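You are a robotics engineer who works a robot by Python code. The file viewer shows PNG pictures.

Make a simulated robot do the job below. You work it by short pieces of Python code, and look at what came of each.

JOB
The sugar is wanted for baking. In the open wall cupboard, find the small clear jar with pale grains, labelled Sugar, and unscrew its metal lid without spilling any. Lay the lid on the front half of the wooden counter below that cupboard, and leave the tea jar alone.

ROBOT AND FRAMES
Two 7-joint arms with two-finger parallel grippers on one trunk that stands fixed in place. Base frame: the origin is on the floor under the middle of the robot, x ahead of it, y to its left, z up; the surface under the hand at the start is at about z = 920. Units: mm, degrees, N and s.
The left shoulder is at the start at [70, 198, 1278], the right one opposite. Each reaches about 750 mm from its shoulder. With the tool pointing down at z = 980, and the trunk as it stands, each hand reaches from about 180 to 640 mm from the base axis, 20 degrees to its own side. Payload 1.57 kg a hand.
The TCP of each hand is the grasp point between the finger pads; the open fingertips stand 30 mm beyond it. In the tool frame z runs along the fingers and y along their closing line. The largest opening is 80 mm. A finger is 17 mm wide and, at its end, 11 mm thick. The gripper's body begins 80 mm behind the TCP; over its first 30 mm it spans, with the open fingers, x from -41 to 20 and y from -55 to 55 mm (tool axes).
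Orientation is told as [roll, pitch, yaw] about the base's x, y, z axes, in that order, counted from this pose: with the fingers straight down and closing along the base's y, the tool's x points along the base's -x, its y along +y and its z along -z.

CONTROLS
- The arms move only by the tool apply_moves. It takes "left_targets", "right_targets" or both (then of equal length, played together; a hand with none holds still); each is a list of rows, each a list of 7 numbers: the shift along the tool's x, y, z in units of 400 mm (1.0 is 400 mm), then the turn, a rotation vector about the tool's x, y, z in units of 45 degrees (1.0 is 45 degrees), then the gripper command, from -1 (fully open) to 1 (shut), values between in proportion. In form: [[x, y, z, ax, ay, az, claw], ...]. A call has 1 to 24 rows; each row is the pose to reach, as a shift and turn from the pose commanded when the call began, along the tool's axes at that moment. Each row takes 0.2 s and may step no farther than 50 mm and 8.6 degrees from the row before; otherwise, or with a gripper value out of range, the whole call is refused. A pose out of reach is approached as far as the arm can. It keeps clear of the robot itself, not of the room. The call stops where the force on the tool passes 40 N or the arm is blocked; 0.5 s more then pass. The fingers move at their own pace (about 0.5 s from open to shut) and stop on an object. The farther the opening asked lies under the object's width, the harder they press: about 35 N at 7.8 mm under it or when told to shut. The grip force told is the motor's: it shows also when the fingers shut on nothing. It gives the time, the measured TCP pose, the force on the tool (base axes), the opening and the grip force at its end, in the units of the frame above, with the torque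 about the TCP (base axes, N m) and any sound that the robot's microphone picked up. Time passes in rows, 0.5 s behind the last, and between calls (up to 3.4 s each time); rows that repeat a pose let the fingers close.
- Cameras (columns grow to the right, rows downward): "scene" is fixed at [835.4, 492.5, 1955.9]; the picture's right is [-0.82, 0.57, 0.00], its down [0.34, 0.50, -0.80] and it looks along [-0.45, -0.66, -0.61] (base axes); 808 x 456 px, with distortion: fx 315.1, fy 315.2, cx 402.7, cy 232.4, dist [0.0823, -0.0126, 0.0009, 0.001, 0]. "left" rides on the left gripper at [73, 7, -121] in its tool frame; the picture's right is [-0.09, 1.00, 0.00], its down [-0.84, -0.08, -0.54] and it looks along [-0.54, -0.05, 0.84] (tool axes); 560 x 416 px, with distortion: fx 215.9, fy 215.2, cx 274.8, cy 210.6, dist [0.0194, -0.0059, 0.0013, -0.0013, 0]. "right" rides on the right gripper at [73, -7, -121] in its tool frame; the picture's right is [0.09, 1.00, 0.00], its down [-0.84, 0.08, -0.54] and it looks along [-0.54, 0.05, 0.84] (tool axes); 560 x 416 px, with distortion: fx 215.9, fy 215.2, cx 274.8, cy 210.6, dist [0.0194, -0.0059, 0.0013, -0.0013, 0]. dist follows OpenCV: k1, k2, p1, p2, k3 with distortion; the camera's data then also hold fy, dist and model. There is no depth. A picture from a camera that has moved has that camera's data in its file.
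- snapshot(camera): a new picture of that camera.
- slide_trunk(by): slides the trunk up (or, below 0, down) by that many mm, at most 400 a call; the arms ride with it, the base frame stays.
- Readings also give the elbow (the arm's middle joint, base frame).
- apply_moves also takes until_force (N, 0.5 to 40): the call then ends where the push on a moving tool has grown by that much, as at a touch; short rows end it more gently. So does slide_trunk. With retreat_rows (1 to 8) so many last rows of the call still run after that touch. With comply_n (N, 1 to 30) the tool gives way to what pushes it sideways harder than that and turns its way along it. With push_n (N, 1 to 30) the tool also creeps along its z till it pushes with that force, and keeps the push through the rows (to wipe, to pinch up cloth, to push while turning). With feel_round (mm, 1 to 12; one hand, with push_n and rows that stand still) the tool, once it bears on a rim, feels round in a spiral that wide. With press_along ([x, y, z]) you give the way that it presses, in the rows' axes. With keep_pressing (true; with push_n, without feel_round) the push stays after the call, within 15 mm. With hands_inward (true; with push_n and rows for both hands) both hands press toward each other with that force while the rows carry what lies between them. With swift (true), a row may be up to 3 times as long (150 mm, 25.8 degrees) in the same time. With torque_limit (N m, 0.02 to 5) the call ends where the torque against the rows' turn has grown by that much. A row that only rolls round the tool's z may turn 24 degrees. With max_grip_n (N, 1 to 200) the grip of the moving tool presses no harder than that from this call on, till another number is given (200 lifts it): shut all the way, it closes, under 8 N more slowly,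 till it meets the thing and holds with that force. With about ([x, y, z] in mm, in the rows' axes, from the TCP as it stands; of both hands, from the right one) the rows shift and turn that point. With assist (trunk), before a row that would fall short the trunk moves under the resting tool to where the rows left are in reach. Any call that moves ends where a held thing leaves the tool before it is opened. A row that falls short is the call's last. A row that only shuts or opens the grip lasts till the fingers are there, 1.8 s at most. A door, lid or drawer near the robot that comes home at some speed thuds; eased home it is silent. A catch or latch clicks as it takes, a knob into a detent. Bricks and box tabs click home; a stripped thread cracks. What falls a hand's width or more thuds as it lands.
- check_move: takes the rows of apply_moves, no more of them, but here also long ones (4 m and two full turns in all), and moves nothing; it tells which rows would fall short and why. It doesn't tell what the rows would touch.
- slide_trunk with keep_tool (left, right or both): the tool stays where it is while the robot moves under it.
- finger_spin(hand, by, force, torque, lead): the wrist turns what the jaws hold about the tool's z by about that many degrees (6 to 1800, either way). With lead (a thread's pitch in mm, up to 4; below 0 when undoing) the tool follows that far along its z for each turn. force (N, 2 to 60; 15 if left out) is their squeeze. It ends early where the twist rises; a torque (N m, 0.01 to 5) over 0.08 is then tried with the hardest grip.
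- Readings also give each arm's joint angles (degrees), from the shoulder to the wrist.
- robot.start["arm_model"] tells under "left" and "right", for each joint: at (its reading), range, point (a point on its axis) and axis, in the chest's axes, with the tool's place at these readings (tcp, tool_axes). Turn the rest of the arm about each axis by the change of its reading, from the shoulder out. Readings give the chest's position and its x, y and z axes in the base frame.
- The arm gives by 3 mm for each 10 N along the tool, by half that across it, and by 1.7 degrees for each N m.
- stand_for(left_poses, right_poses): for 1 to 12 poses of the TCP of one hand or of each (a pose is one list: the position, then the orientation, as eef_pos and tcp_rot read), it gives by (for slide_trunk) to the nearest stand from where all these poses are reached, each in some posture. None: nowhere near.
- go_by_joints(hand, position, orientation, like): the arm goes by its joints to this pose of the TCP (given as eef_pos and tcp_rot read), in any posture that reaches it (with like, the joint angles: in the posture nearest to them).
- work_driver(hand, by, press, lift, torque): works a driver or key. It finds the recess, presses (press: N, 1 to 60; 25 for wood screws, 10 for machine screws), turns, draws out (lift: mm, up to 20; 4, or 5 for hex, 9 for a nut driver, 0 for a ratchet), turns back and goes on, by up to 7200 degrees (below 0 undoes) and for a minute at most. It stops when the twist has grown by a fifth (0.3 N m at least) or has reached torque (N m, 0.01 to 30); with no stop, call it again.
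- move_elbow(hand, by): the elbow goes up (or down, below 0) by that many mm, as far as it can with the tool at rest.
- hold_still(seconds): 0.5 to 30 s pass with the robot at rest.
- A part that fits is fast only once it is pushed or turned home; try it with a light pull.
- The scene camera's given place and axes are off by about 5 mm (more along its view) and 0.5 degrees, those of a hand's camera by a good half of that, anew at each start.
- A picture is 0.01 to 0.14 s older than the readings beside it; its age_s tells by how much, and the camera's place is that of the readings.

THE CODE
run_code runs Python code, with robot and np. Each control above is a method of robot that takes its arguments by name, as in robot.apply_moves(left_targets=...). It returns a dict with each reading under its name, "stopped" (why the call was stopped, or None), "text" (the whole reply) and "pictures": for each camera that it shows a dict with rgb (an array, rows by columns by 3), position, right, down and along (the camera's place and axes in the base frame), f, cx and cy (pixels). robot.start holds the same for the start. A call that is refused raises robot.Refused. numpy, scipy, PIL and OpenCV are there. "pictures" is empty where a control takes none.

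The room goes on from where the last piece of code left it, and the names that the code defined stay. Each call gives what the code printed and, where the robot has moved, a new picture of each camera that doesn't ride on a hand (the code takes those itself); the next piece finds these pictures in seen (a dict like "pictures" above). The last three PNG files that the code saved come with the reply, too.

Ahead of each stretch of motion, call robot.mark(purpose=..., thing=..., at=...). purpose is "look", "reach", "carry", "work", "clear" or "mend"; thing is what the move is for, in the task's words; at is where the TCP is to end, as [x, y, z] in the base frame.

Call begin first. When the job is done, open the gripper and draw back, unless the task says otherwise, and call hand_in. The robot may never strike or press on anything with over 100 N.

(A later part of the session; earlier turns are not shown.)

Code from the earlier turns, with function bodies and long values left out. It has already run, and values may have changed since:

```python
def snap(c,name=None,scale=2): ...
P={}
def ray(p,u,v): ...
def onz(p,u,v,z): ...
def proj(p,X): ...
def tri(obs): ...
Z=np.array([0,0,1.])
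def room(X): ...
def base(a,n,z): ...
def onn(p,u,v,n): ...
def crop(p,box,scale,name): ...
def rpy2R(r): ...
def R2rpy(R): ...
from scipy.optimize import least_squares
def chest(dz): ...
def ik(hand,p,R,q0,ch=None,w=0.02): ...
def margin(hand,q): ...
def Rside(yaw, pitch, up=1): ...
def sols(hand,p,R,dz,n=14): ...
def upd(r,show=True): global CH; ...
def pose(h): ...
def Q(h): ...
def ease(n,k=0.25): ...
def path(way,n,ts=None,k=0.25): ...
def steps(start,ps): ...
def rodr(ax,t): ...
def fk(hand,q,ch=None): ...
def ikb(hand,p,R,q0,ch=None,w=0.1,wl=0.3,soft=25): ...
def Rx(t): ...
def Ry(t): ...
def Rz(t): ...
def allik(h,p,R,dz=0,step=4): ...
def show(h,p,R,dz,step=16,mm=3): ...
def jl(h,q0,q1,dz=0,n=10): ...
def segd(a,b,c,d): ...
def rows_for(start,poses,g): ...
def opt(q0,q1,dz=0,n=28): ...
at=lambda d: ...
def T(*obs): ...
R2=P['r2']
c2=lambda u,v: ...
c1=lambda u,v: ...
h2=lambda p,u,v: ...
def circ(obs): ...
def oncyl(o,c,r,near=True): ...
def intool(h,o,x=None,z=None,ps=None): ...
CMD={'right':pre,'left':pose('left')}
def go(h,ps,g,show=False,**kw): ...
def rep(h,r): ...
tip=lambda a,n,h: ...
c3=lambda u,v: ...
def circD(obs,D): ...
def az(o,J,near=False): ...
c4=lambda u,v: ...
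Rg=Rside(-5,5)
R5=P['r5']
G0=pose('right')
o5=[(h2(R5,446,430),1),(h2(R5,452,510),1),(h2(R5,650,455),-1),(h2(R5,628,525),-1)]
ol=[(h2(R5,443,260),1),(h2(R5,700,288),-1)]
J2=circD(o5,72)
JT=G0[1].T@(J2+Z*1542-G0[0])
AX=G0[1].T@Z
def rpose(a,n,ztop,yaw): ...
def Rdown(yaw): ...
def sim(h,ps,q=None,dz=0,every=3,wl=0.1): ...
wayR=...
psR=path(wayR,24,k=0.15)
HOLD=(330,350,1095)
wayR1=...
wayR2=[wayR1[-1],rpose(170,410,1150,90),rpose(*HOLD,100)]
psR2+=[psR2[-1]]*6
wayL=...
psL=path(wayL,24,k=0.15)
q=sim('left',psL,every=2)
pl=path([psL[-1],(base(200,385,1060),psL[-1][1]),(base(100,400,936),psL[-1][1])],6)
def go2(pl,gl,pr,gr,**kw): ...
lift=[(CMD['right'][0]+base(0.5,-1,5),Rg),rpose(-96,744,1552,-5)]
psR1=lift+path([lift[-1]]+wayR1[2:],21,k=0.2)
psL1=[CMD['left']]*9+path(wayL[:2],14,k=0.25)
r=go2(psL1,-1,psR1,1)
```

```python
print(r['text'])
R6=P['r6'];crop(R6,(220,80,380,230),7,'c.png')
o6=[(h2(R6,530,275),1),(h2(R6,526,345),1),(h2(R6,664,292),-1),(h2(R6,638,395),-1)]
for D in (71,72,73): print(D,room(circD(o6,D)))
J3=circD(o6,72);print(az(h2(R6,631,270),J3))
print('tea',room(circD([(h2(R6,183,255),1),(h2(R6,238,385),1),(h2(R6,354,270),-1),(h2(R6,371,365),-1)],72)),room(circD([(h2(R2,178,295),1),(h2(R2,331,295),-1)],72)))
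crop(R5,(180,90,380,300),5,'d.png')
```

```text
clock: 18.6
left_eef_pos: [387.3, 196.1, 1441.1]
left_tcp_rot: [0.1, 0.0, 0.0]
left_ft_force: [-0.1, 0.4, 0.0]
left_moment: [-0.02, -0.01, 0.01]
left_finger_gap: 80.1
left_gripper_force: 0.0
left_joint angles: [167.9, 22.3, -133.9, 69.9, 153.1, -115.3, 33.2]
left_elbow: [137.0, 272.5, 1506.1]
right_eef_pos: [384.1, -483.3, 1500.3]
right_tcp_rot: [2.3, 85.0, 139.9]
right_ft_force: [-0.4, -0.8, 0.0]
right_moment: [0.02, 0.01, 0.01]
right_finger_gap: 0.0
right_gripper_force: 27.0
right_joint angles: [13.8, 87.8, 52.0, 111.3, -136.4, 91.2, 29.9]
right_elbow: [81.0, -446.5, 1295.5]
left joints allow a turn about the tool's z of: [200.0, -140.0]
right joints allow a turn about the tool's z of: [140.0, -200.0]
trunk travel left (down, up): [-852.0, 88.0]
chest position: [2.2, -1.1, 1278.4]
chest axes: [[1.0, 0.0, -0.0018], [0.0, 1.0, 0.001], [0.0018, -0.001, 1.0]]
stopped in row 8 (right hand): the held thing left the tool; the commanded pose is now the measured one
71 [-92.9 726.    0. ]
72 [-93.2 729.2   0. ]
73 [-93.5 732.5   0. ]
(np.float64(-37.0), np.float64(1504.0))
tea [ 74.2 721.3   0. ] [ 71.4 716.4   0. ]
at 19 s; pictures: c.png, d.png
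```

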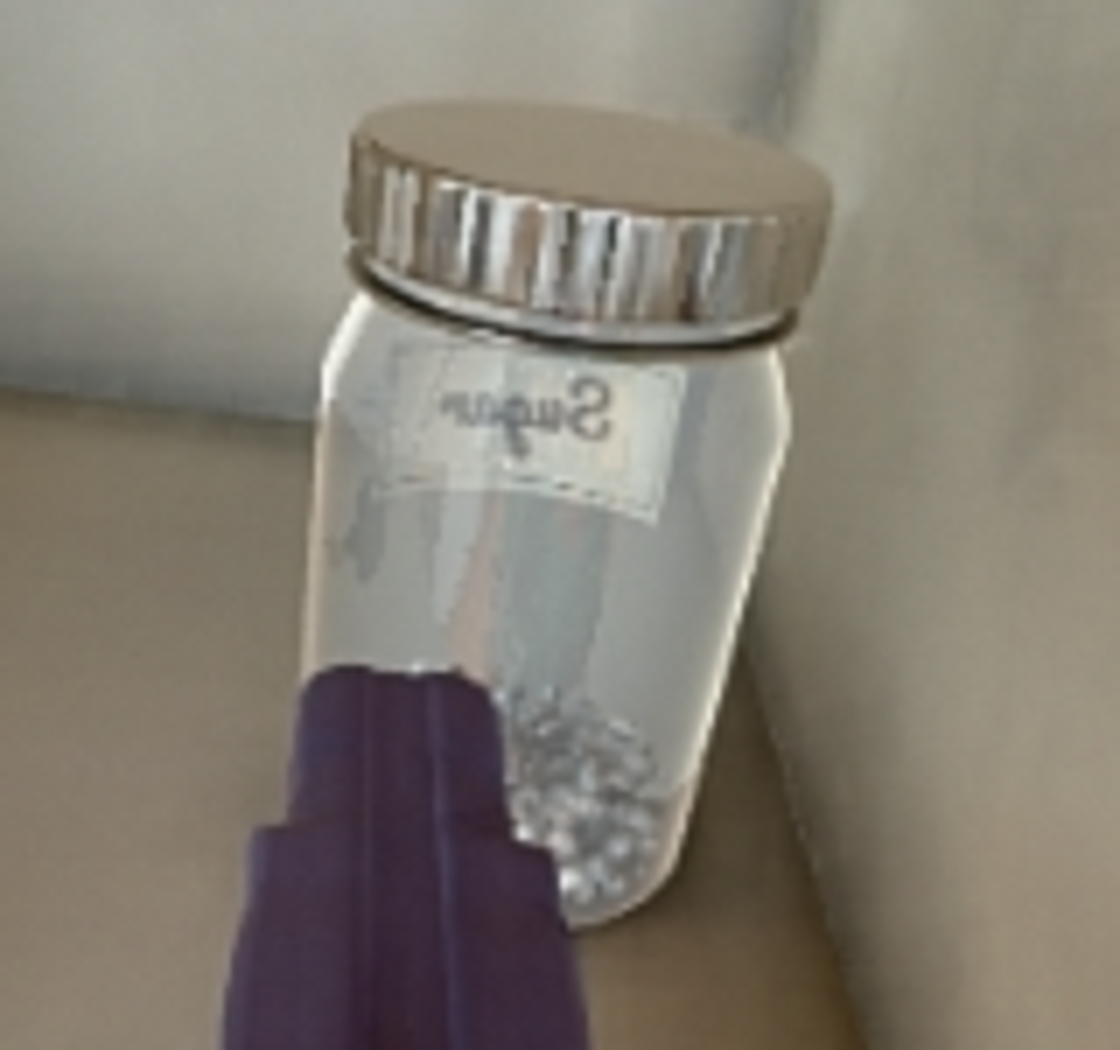

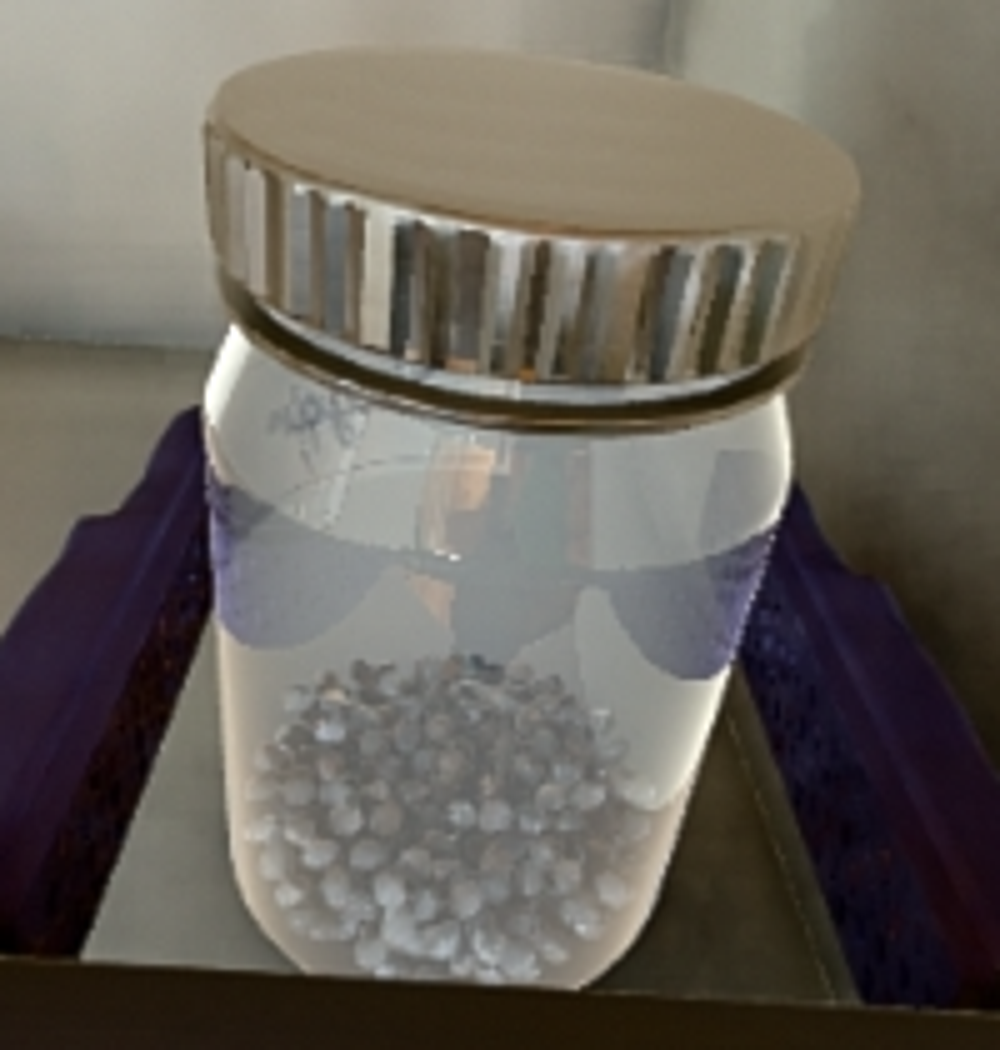

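```python
Rg=Rside(-9,5);J3=base(-93.5,728,1486)
ps=path([CMD['right'],(J3-Rg[:,2]*80,Rg)],6,k=0.01)
ps+=path([ps[-1],(J3+Rg[:,2]*7,Rg)],10,k=0.25)
robot.mark(purpose='mend',thing='sugar jar',at=[float(x) for x in ps[-1][0]])
r=go('right',ps,-1)
P['r7']=snap('right')
```

```text
steps (np.float64(10.8), 1.9)
right stopped: None | tcp [ -95.9  736.  1485.8] err [-1.3  1.1  0.4] rot err [ 0.  -0.1 -0.1] F [-0.6  0.1  0.4] M [0.01, 0.03, -0.02] gap 80.1 grip 0.0 q [   0.8  101.5   42.    87.2 -142.4   72.2   42.3] elb [-250.9  372.7 1344.3]
["right joints allow a turn about the tool's z of: [130.0, -240.0]"]
at 22 s; pictures: scene, right.png
```

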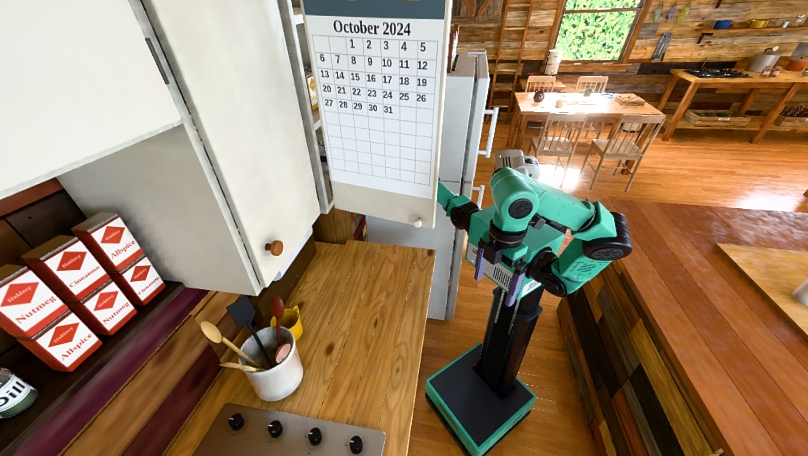

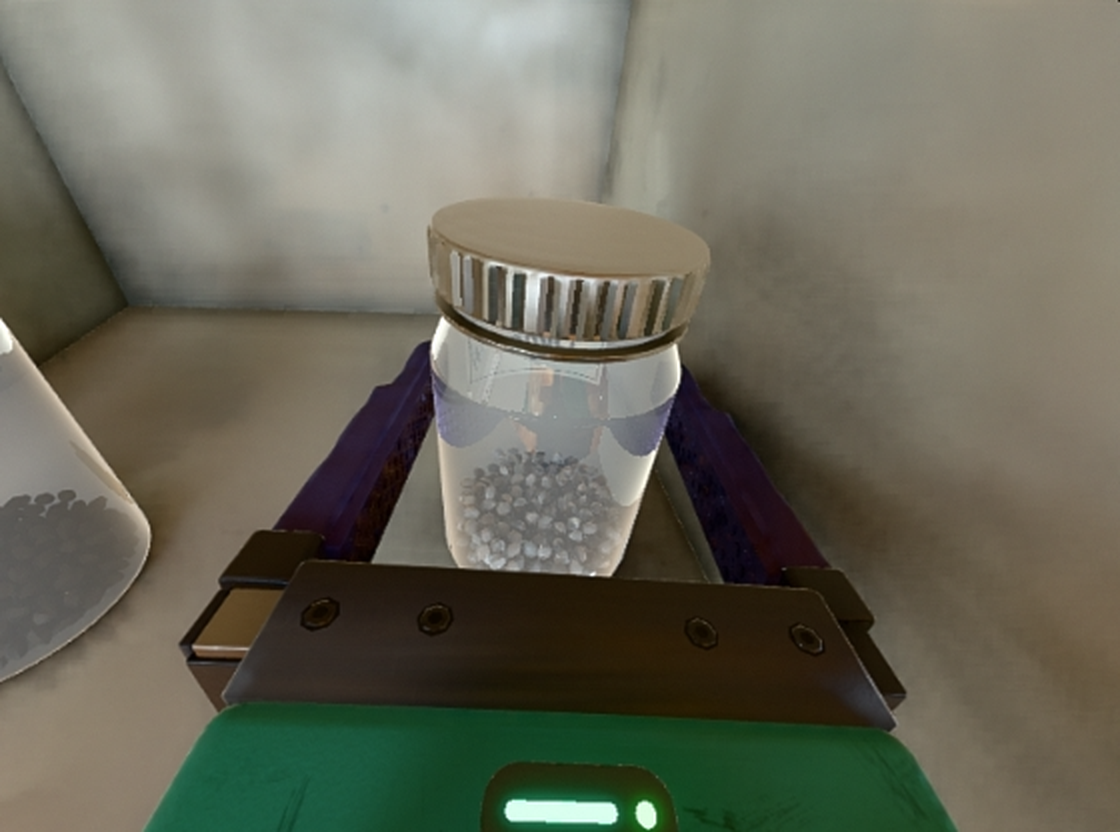

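```python
G0=pose('right');GC=CMD['right']
ps=[GC]*3+[(GC[0]+Z*d,GC[1]) for d in (2,5,8)]
robot.mark(purpose='mend',thing='sugar jar',at=[float(x) for x in ps[-1][0]])
r=go('right',ps,1)
P['r8']=snap('right')
```

```text
steps (np.float64(3.0), 0.0)
right stopped: None | tcp [ -95.3  735.9 1493.5] err [-0.7  1.1  0.1] rot err [ 0.  -0.1 -0.2] F [-0.4  0.5 -1.6] M [-0.02, 0.01, 0.01] gap 69.9 grip 34.8 q [   0.3  103.5   42.3   85.4 -140.9   71.7   42.2] elb [-244.4  370.1 1354.2]
["right joints allow a turn about the tool's z of: [130.0, -230.0]"]
at 24 s; pictures: scene, right.png
```

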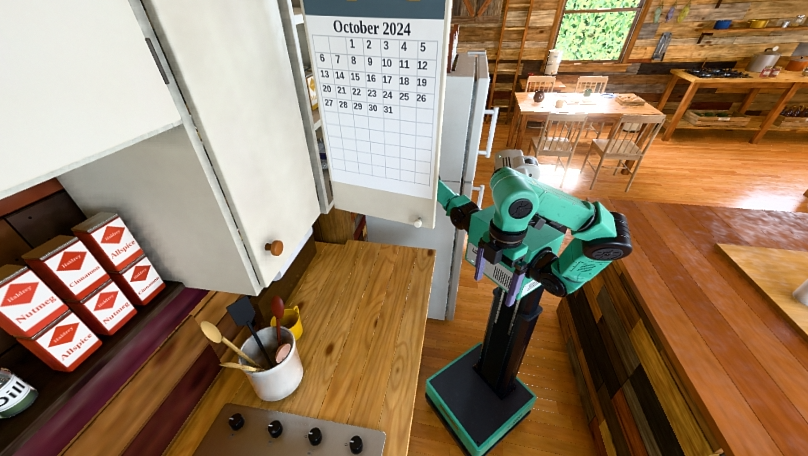

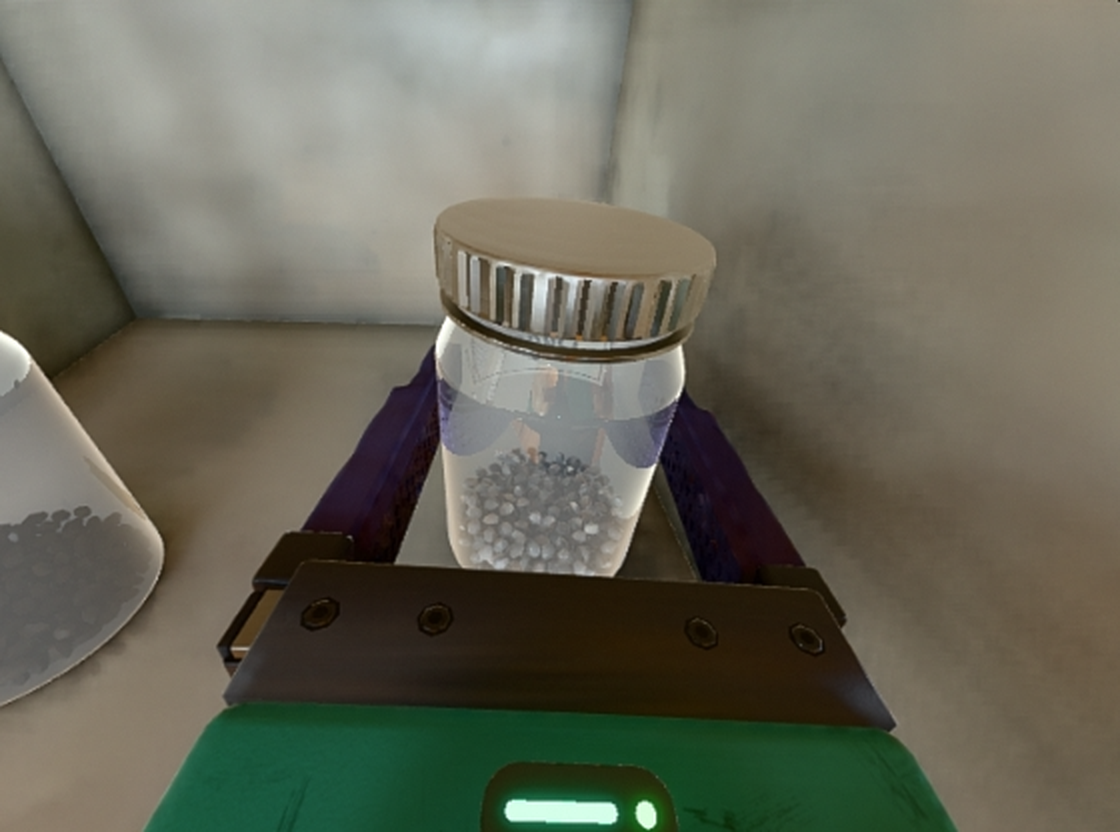

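```python
R8=P['r8']
o8=[(h2(R8,439,400),1),(h2(R8,447,520),1),(h2(R8,672,425),-1),(h2(R8,632,540),-1)]
J4=circD(o8,72);print(room(J4))
Gp=pose('right');JT=Gp[1].T@(J4+Z*1550-Gp[0]);print('lid top in tool',JT)
ps=path([CMD['right'],(CMD['right'][0]+base(12,-58,3),Rside(-6,5))],7,k=0.35)
robot.mark(purpose='carry',thing='sugar jar',at=[float(x) for x in rpose(*HOLD,100)[0]])
r=go('right',ps,1)
P['r9']=snap('right')
```

```text
[-95.9 733.1   0. ]
lid top in tool [56.1  1.1 -7.6]
steps (np.float64(11.6), 0.6)
right stopped: None | tcp [ -83.1  677.6 1497.8] err [-0.5  0.7  1.4] rot err [ 0.1 -0.1 -0.2] F [ 0.6  0.1 -2.1] M [-0.03, -0.01, -0.01] gap 69.9 grip 34.8 q [   8.9   97.    43.7   99.3 -141.3   82.8   38.7] elb [-257.1  369.6 1333.5]
["right joints allow a turn about the tool's z of: [130.0, -230.0]"]
at 26 s; pictures: scene, right.png
```

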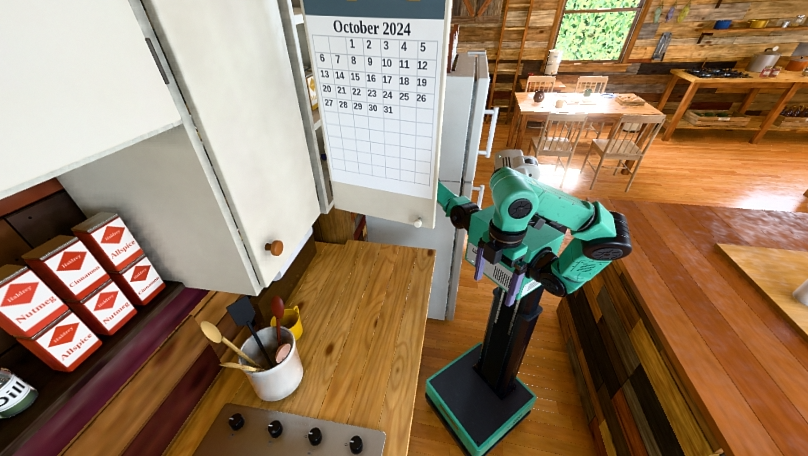

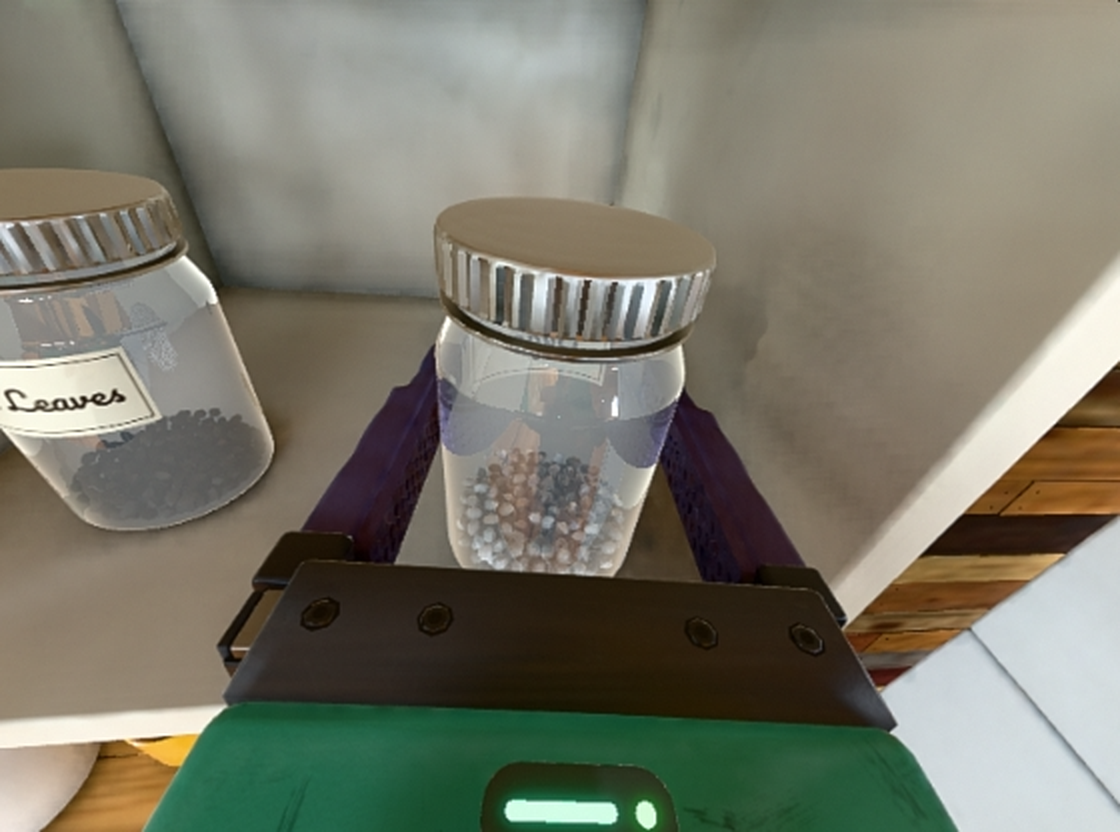

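```python
wayR1=[CMD['right'],rpose(-74,610,1555,0),rpose(-60,558,1552,14),rpose(-25,535,1460,45),rpose(35,485,1290,75)]
psR1=path(wayR1,20,k=0.25)
wayL[0]=CMD['left']
psL1=[CMD['left']]*6+path(wayL[:2],14,k=0.25)
print(robot.check_move(right_targets=rows_for(CMD['right'],psR1,1),left_targets=rows_for(CMD['left'],psL1,-1))['text'])
r=go2(psL1,-1,psR1,1)
P['r10']=snap('right')
```

```text
every row is in reach
steps (np.float64(12.4), 7.1) (np.float64(30.9), 5.5)
left stopped: None | tcp [ 399.4  181.4 1310.1] err [-0.6 -3.6  0.1] rot err [ 0.1 -0.1  0.1] F [ 0.1  0.8 -0.3] M [0.0, -0.01, -0.01] gap 80.1 grip 0.0 q [ 145.2   41.9 -108.5  100.9  133.  -102.6  -22.8] elb [ 381.2 -105.5 1439.7]
["left joints allow a turn about the tool's z of: [150.0, -210.0]", "right joints allow a turn about the tool's z of: [220.0, -120.0]"]
right stopped: None | tcp [  36.6  484.3 1234.7] err [-1.3 -0.3  1.2] rot err [-0.1  0.3  0. ] F [ 0.5 -0.1 -2.4] M [0.02, 0.0, -0.02] gap 69.9 grip 34.9 q [  1.4   8.9  61.2 124.8 -89.8  92.5 -47. ] elb [-123.   248.4 1034.6]
["left joints allow a turn about the tool's z of: [150.0, -210.0]", "right joints allow a turn about the tool's z of: [220.0, -120.0]"]
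at 31 s; pictures: scene, right.png
```

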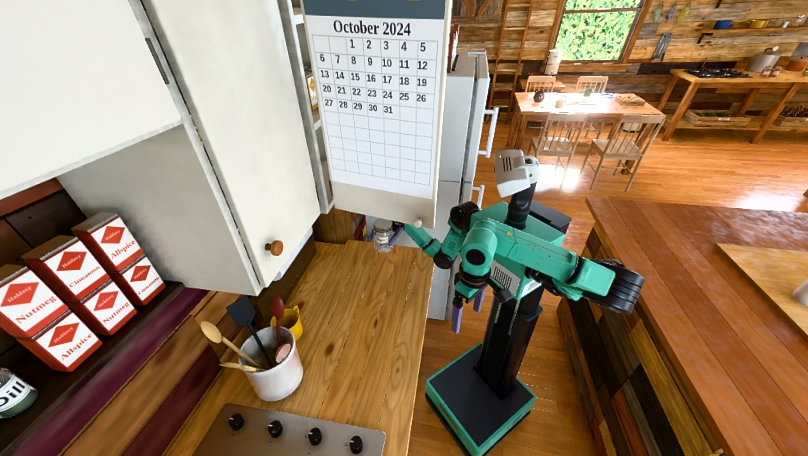

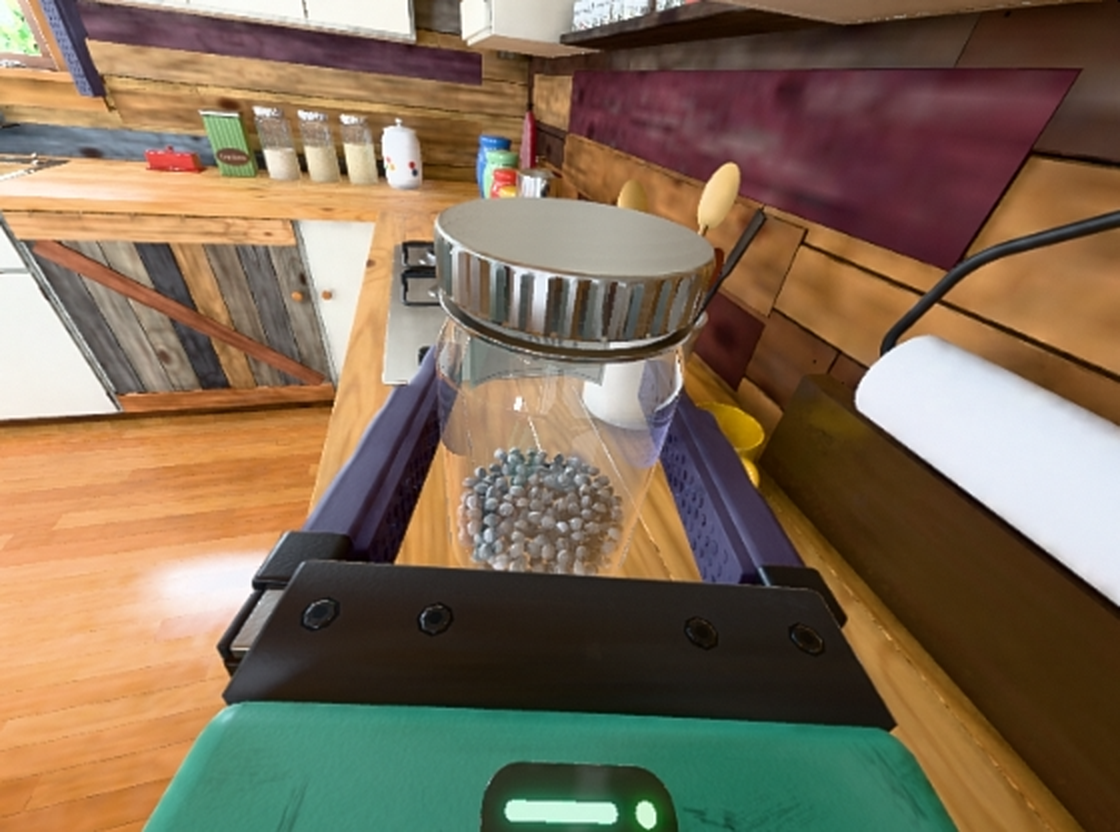

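```python
HOLD=(330,362,1092)
wayR2=[CMD['right'],rpose(170,415,1150,90),rpose(*HOLD,100)]
psR2=path(wayR2,18,k=0.25);psR2+=[psR2[-1]]*5
wayL2=[CMD['left'],(base(375,255,1215),Rdown(-160)),(base(HOLD[0],HOLD[1],HOLD[2]+52),Rdown(-235))]
psL=path(wayL2,23,k=0.2)
t=robot.check_move(right_targets=rows_for(CMD['right'],psR2,1),left_targets=rows_for(CMD['left'],psL,-1))['text'];print(t)
if t.startswith('every'):
    r=go2(psL,-1,psR2,1)
    P['r11']=snap('right');P['l11']=snap('left')
```

```text
every row is in reach
steps (np.float64(15.2), 8.0) (np.float64(27.6), 1.9)
left stopped: None | tcp [ 329.9  358.6 1144.2] err [-0.1 -3.4  0.2] rot err [0.2 0.  0.2] F [-0.3 -0.8 -0.1] M [0.01, 0.03, 0.02] gap 80.1 grip 0.1 q [ 107.8   12.1  -96.8   83.7  107.6  -89.2 -164.4] elb [ 377.    61.5 1351.7]
["left joints allow a turn about the tool's z of: [10.0, -360.0]", "right joints allow a turn about the tool's z of: [40.0, -80.0]"]
right stopped: None | tcp [ 332.9  363.1 1035.4] err [ 0.5  2.7 -0.1] rot err [ 0.  -0.  -0.3] F [ 0.4  0.2 -2.9] M [0.05, 0.01, 0.02] gap 69.9 grip 35.3 q [  -3.1   -8.3    6.1   93.3 -103.1   61.6  -88.2] elb [ -58.6  175.  1028.4]
["left joints allow a turn about the tool's z of: [10.0, -360.0]", "right joints allow a turn about the tool's z of: [40.0, -80.0]"]
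at 37 s; pictures: scene, right.png, left.png
```

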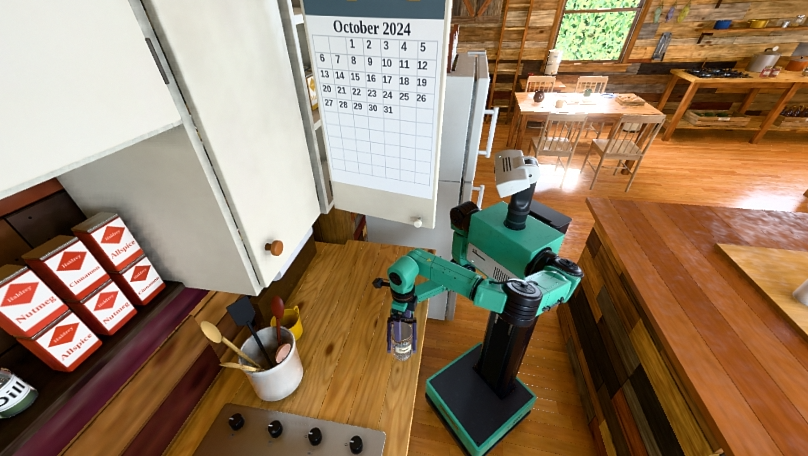

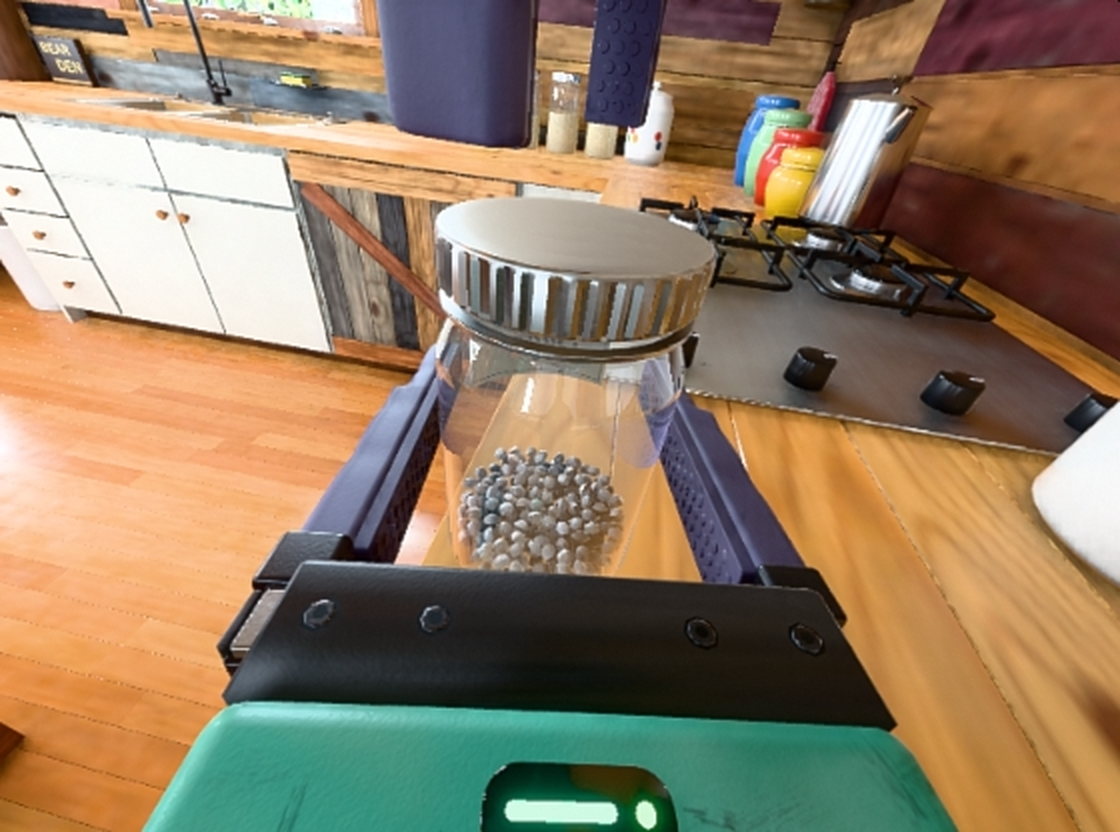

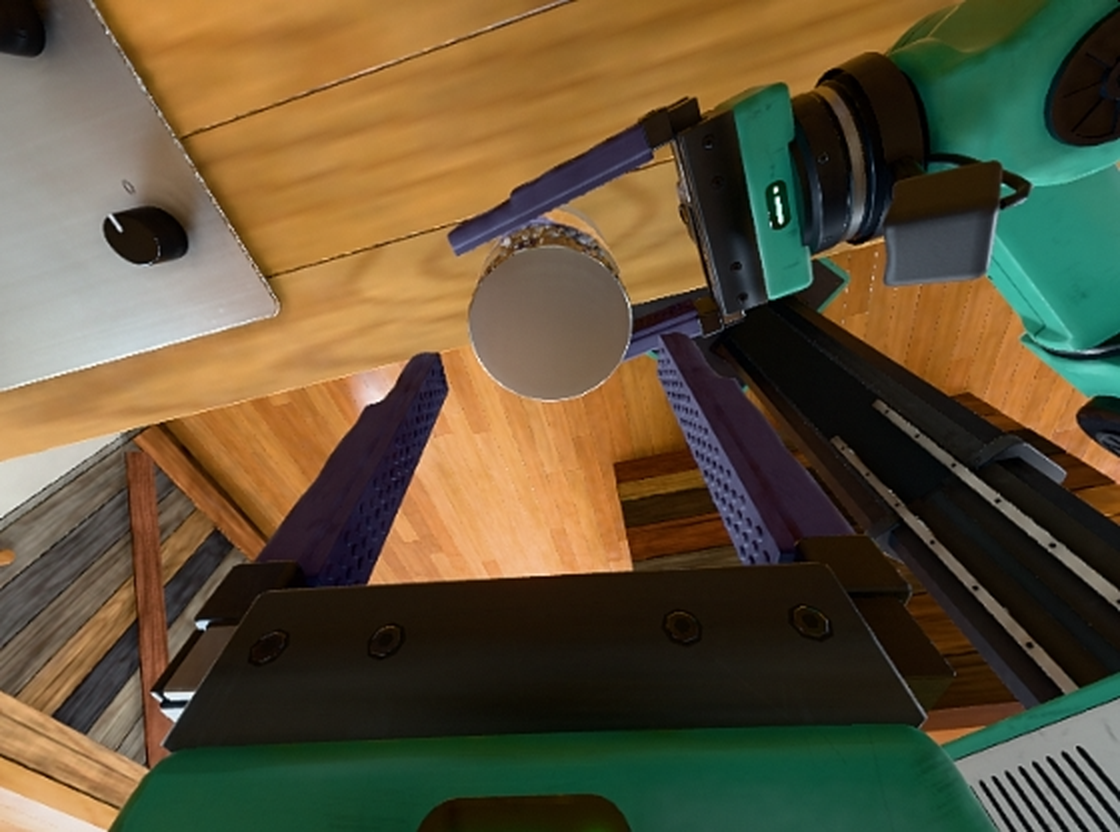

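```python
L11=P['l11'];R11=P['r11']
crop(L11,(215,100,335,220),8,'c.png');crop(R11,(180,0,380,200),5,'d.png')
rimL=[(469,320),(478,283),(505,256),(548,245),(592,256),(622,283),(632,318),(623,360),(592,391),(552,401),(510,390),(480,360)]
rimR=[(436,228),(450,208),(490,199),(540,198),(600,204),(660,217),(703,238),(714,256),(690,273),(630,279),(560,274),(500,261),(455,245)]
def f(x,obs): return [np.linalg.norm((onz(*o,x[2])-x[:3])[:2])-x[3] for o in obs]
oL=[h2(L11,*u) for u in rimL];oR=[h2(R11,*u) for u in rimR]
pr,Rr_=pose('right');pl,Rl=pose('left');est=pr+Rr_@JT;print('from grasp',room(est))
for z in (1089,1092,1095):
    s_=least_squares(lambda x:f(np.r_[x[0],x[1],z,x[2]],oL),[est[0],est[1],33]);print('L',z,room([*s_.x[:2],z]),2*s_.x[2],np.abs(s_.fun).max(),'tool',Rl.T@(np.r_[s_.x[:2],z]-pl))
    s_=least_squares(lambda x:f(np.r_[x[0],x[1],z,x[2]],oR),[est[0],est[1],33]);print('R',z,room([*s_.x[:2],z]),2*s_.x[2],np.abs(s_.fun).max())
print('left tips in own cam',[intool('left',h2(L11,*u),z=30) for u in ((439,353),(659,336))])
for y in (40,-40):
    print('left tip in right cam',proj(R11,[pl+Rl@np.array([x,y,30]) for x in (-8,8)])*2)
print('right tip in left cam',proj(L11,[pr+Rr_@np.array(c) for c in ([7,35,30],[7,44,30],[-7,44,30])])*2)
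```

```text
from grasp [ 330.5  364.7 1091.9]
L 1089 [ 328.3  363.3 1089. ] 69.51775768173002 0.6150061758986851 tool [ 5.1  0.7 55.2]
R 1089 [ 351.1  361.4 1089. ] 78.38556951287399 0.8475358866031257
L 1092 [ 328.   364.4 1092. ] 68.33077263320179 0.6045052172021244 tool [ 6.2  0.8 52.2]
R 1092 [ 338.5  362.6 1092. ] 70.87257561435673 0.7663023774952151
L 1095 [ 327.7  365.5 1095. ] 67.14378758481575 0.5940042583325535 tool [ 7.3  0.9 49.2]
R 1095 [ 325.9  363.8 1095. ] 63.359581733436336 0.6850689088373301
left tips in own cam [array([  9.6, -41.1,  30. ]), array([ 8.9, 41. , 30. ])]
left tip in right cam [[425.6 123.6]
 [527.5 139.6]]
left tip in right cam [[583.2 116.3]
 [638.1 123.8]]
right tip in left cam [[456.1 260.7]
 [446.2 243.3]
 [453.6 236.9]]
at 37 s; pictures: c.png, d.png
```

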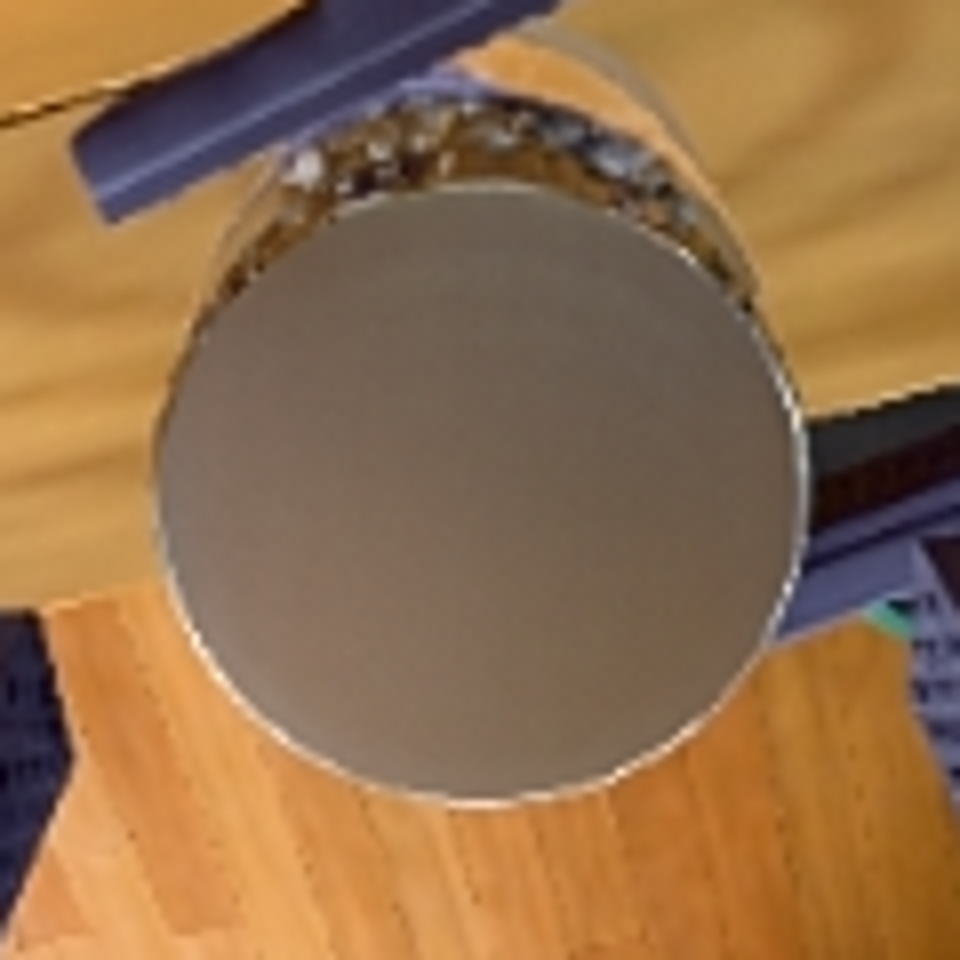

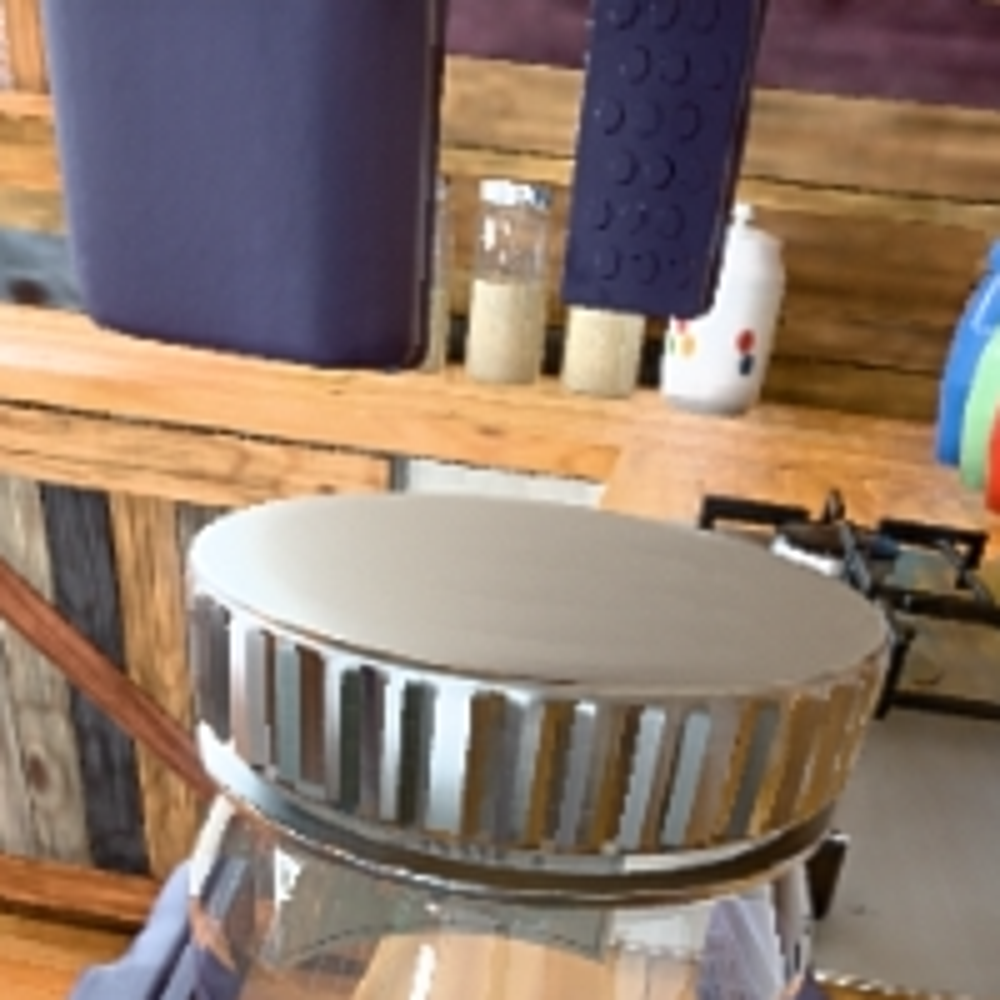

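```python
tgt=CMD['left'][0]+base(328.4,363.3,1112)-pl;RL=CMD['left'][1]
ps=path([CMD['left'],(tgt+Z*20,RL),(tgt,RL)],6,k=0.35)
robot.mark(purpose='reach',thing='metal lid of the sugar jar',at=[float(x) for x in base(328.4,363.3,1112)])
r=go('left',ps+[ps[-1]]*2,[-1]*6+[-1,1]);rep('right',r)
P['r12']=snap('right');P['l12']=snap('left')
```

```text
steps (np.float64(7.6), 0.0)
left stopped: None | tcp [ 327.3  363.3 1113. ] err [-1.1 -3.4  1.2] rot err [-0.2  0.2  0.2] F [1.2 1.1 0.5] M [0.02, -0.09, 0.0] gap 66.4 grip 33.9 q [ 104.5   11.7  -98.5   84.7  104.3  -85.8 -163.3] elb [ 378.5   68.1 1337.8]
["left joints allow a turn about the tool's z of: [10.0, -360.0]"]
right stopped: None | tcp [ 331.6  362.3 1036.9] err [-0.9  1.9  1.4] rot err [-0.1  0.1 -0.3] F [-1.5 -0.8 -1.9] M [0.0, -0.11, -0.01] gap 69.8 grip 35.1 q [  -3.2   -8.2    6.1   93.5 -103.1   61.7  -88.2] elb [ -60.   174.  1027.6]
["left joints allow a turn about the tool's z of: [10.0, -360.0]"]
at 39 s; pictures: scene, right.png, left.png
```

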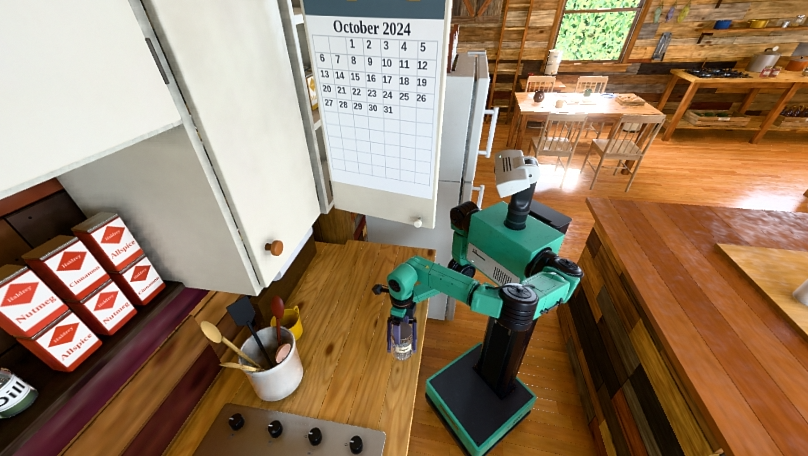

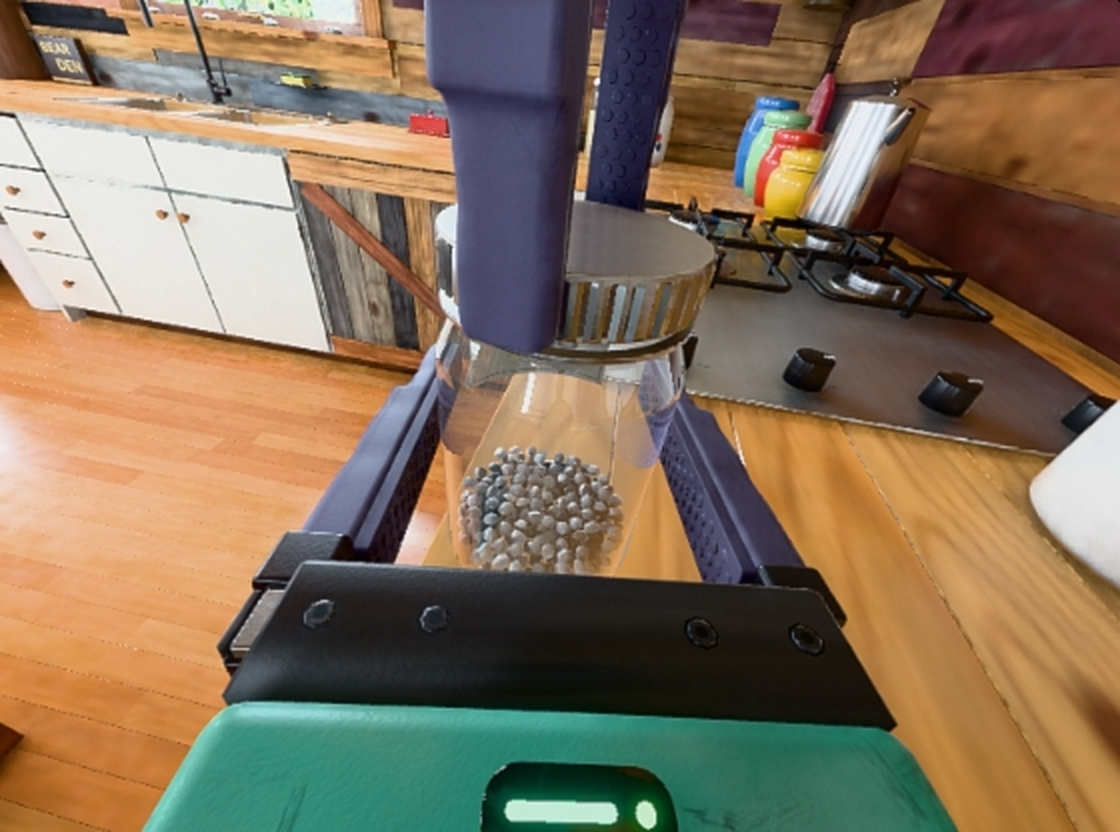

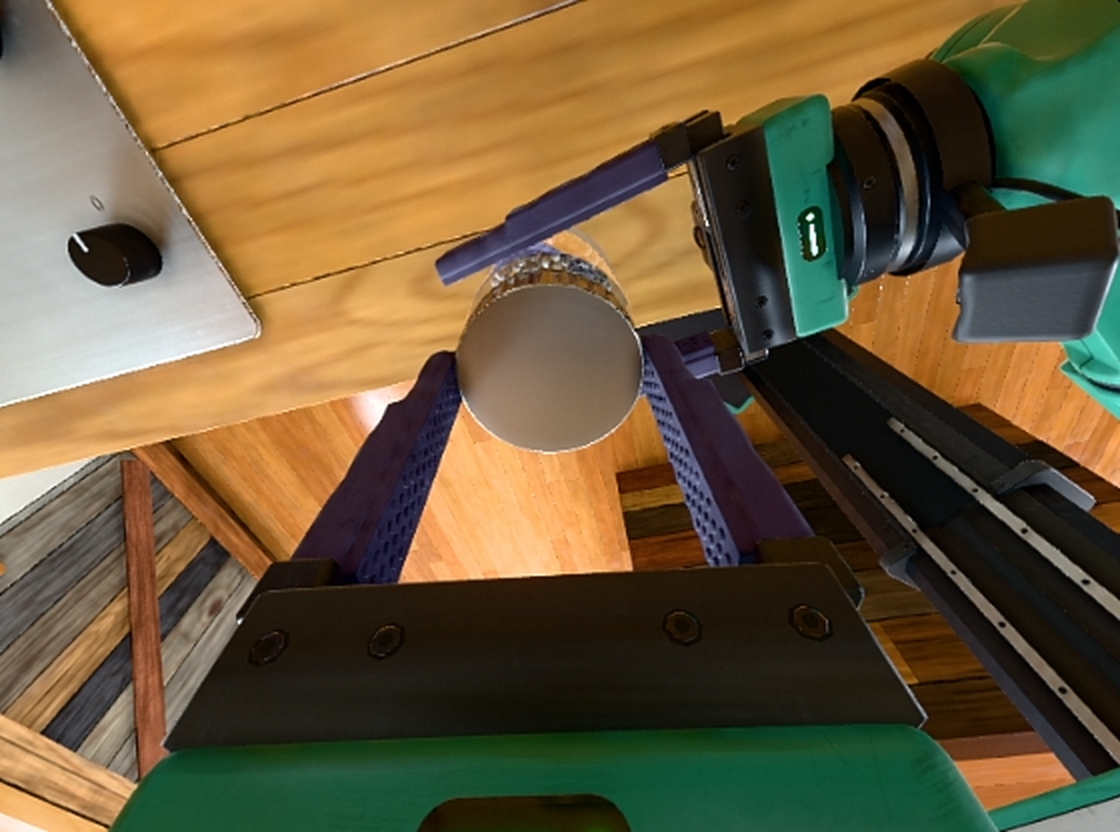

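```python
LG=CMD['left'];LGm=pose('left')
def turn(d,lead=3.5): return (LG[0]+Z*lead*d/360,Rz(np.radians(d))@LG[1])
robot.mark(purpose='work',thing='metal lid of the sugar jar',at=[float(x) for x in LGm[0]+Z*3])
r=go('left',[turn(d) for d in (3,8,14,21,29,37,45,53,60)],1);rep('right',r)
P['r13']=snap('right');P['l13']=snap('left')
```

```text
steps (np.float64(0.1), 8.0)
left stopped: None | tcp [ 328.4  364.1 1112.6] err [-0.1 -2.6  0.2] rot err [-0.1  0.3  0.1] F [ 1.   1.7 -1.1] M [0.03, -0.15, -0.04] gap 66.4 grip 35.9 q [ 108.5   10.5 -103.2   84.   108.7  -82.7 -104.6] elb [ 372.6   67.1 1351.1]
["left joints allow a turn about the tool's z of: [60.0, -300.0]"]
right stopped: None | tcp [ 331.9  362.7 1036.4] err [-0.6  2.3  0.9] rot err [-0.1  0.   0.2] F [-1.5 -2.5 -2.1] M [-0.06, -0.04, 0.05] gap 69.7 grip 34.6 q [  -2.8   -7.9    6.2   93.  -102.9   62.1  -88.3] elb [ -56.1  177.8 1027. ]
["left joints allow a turn about the tool's z of: [60.0, -300.0]"]
at 42 s; pictures: scene, right.png, left.png
```

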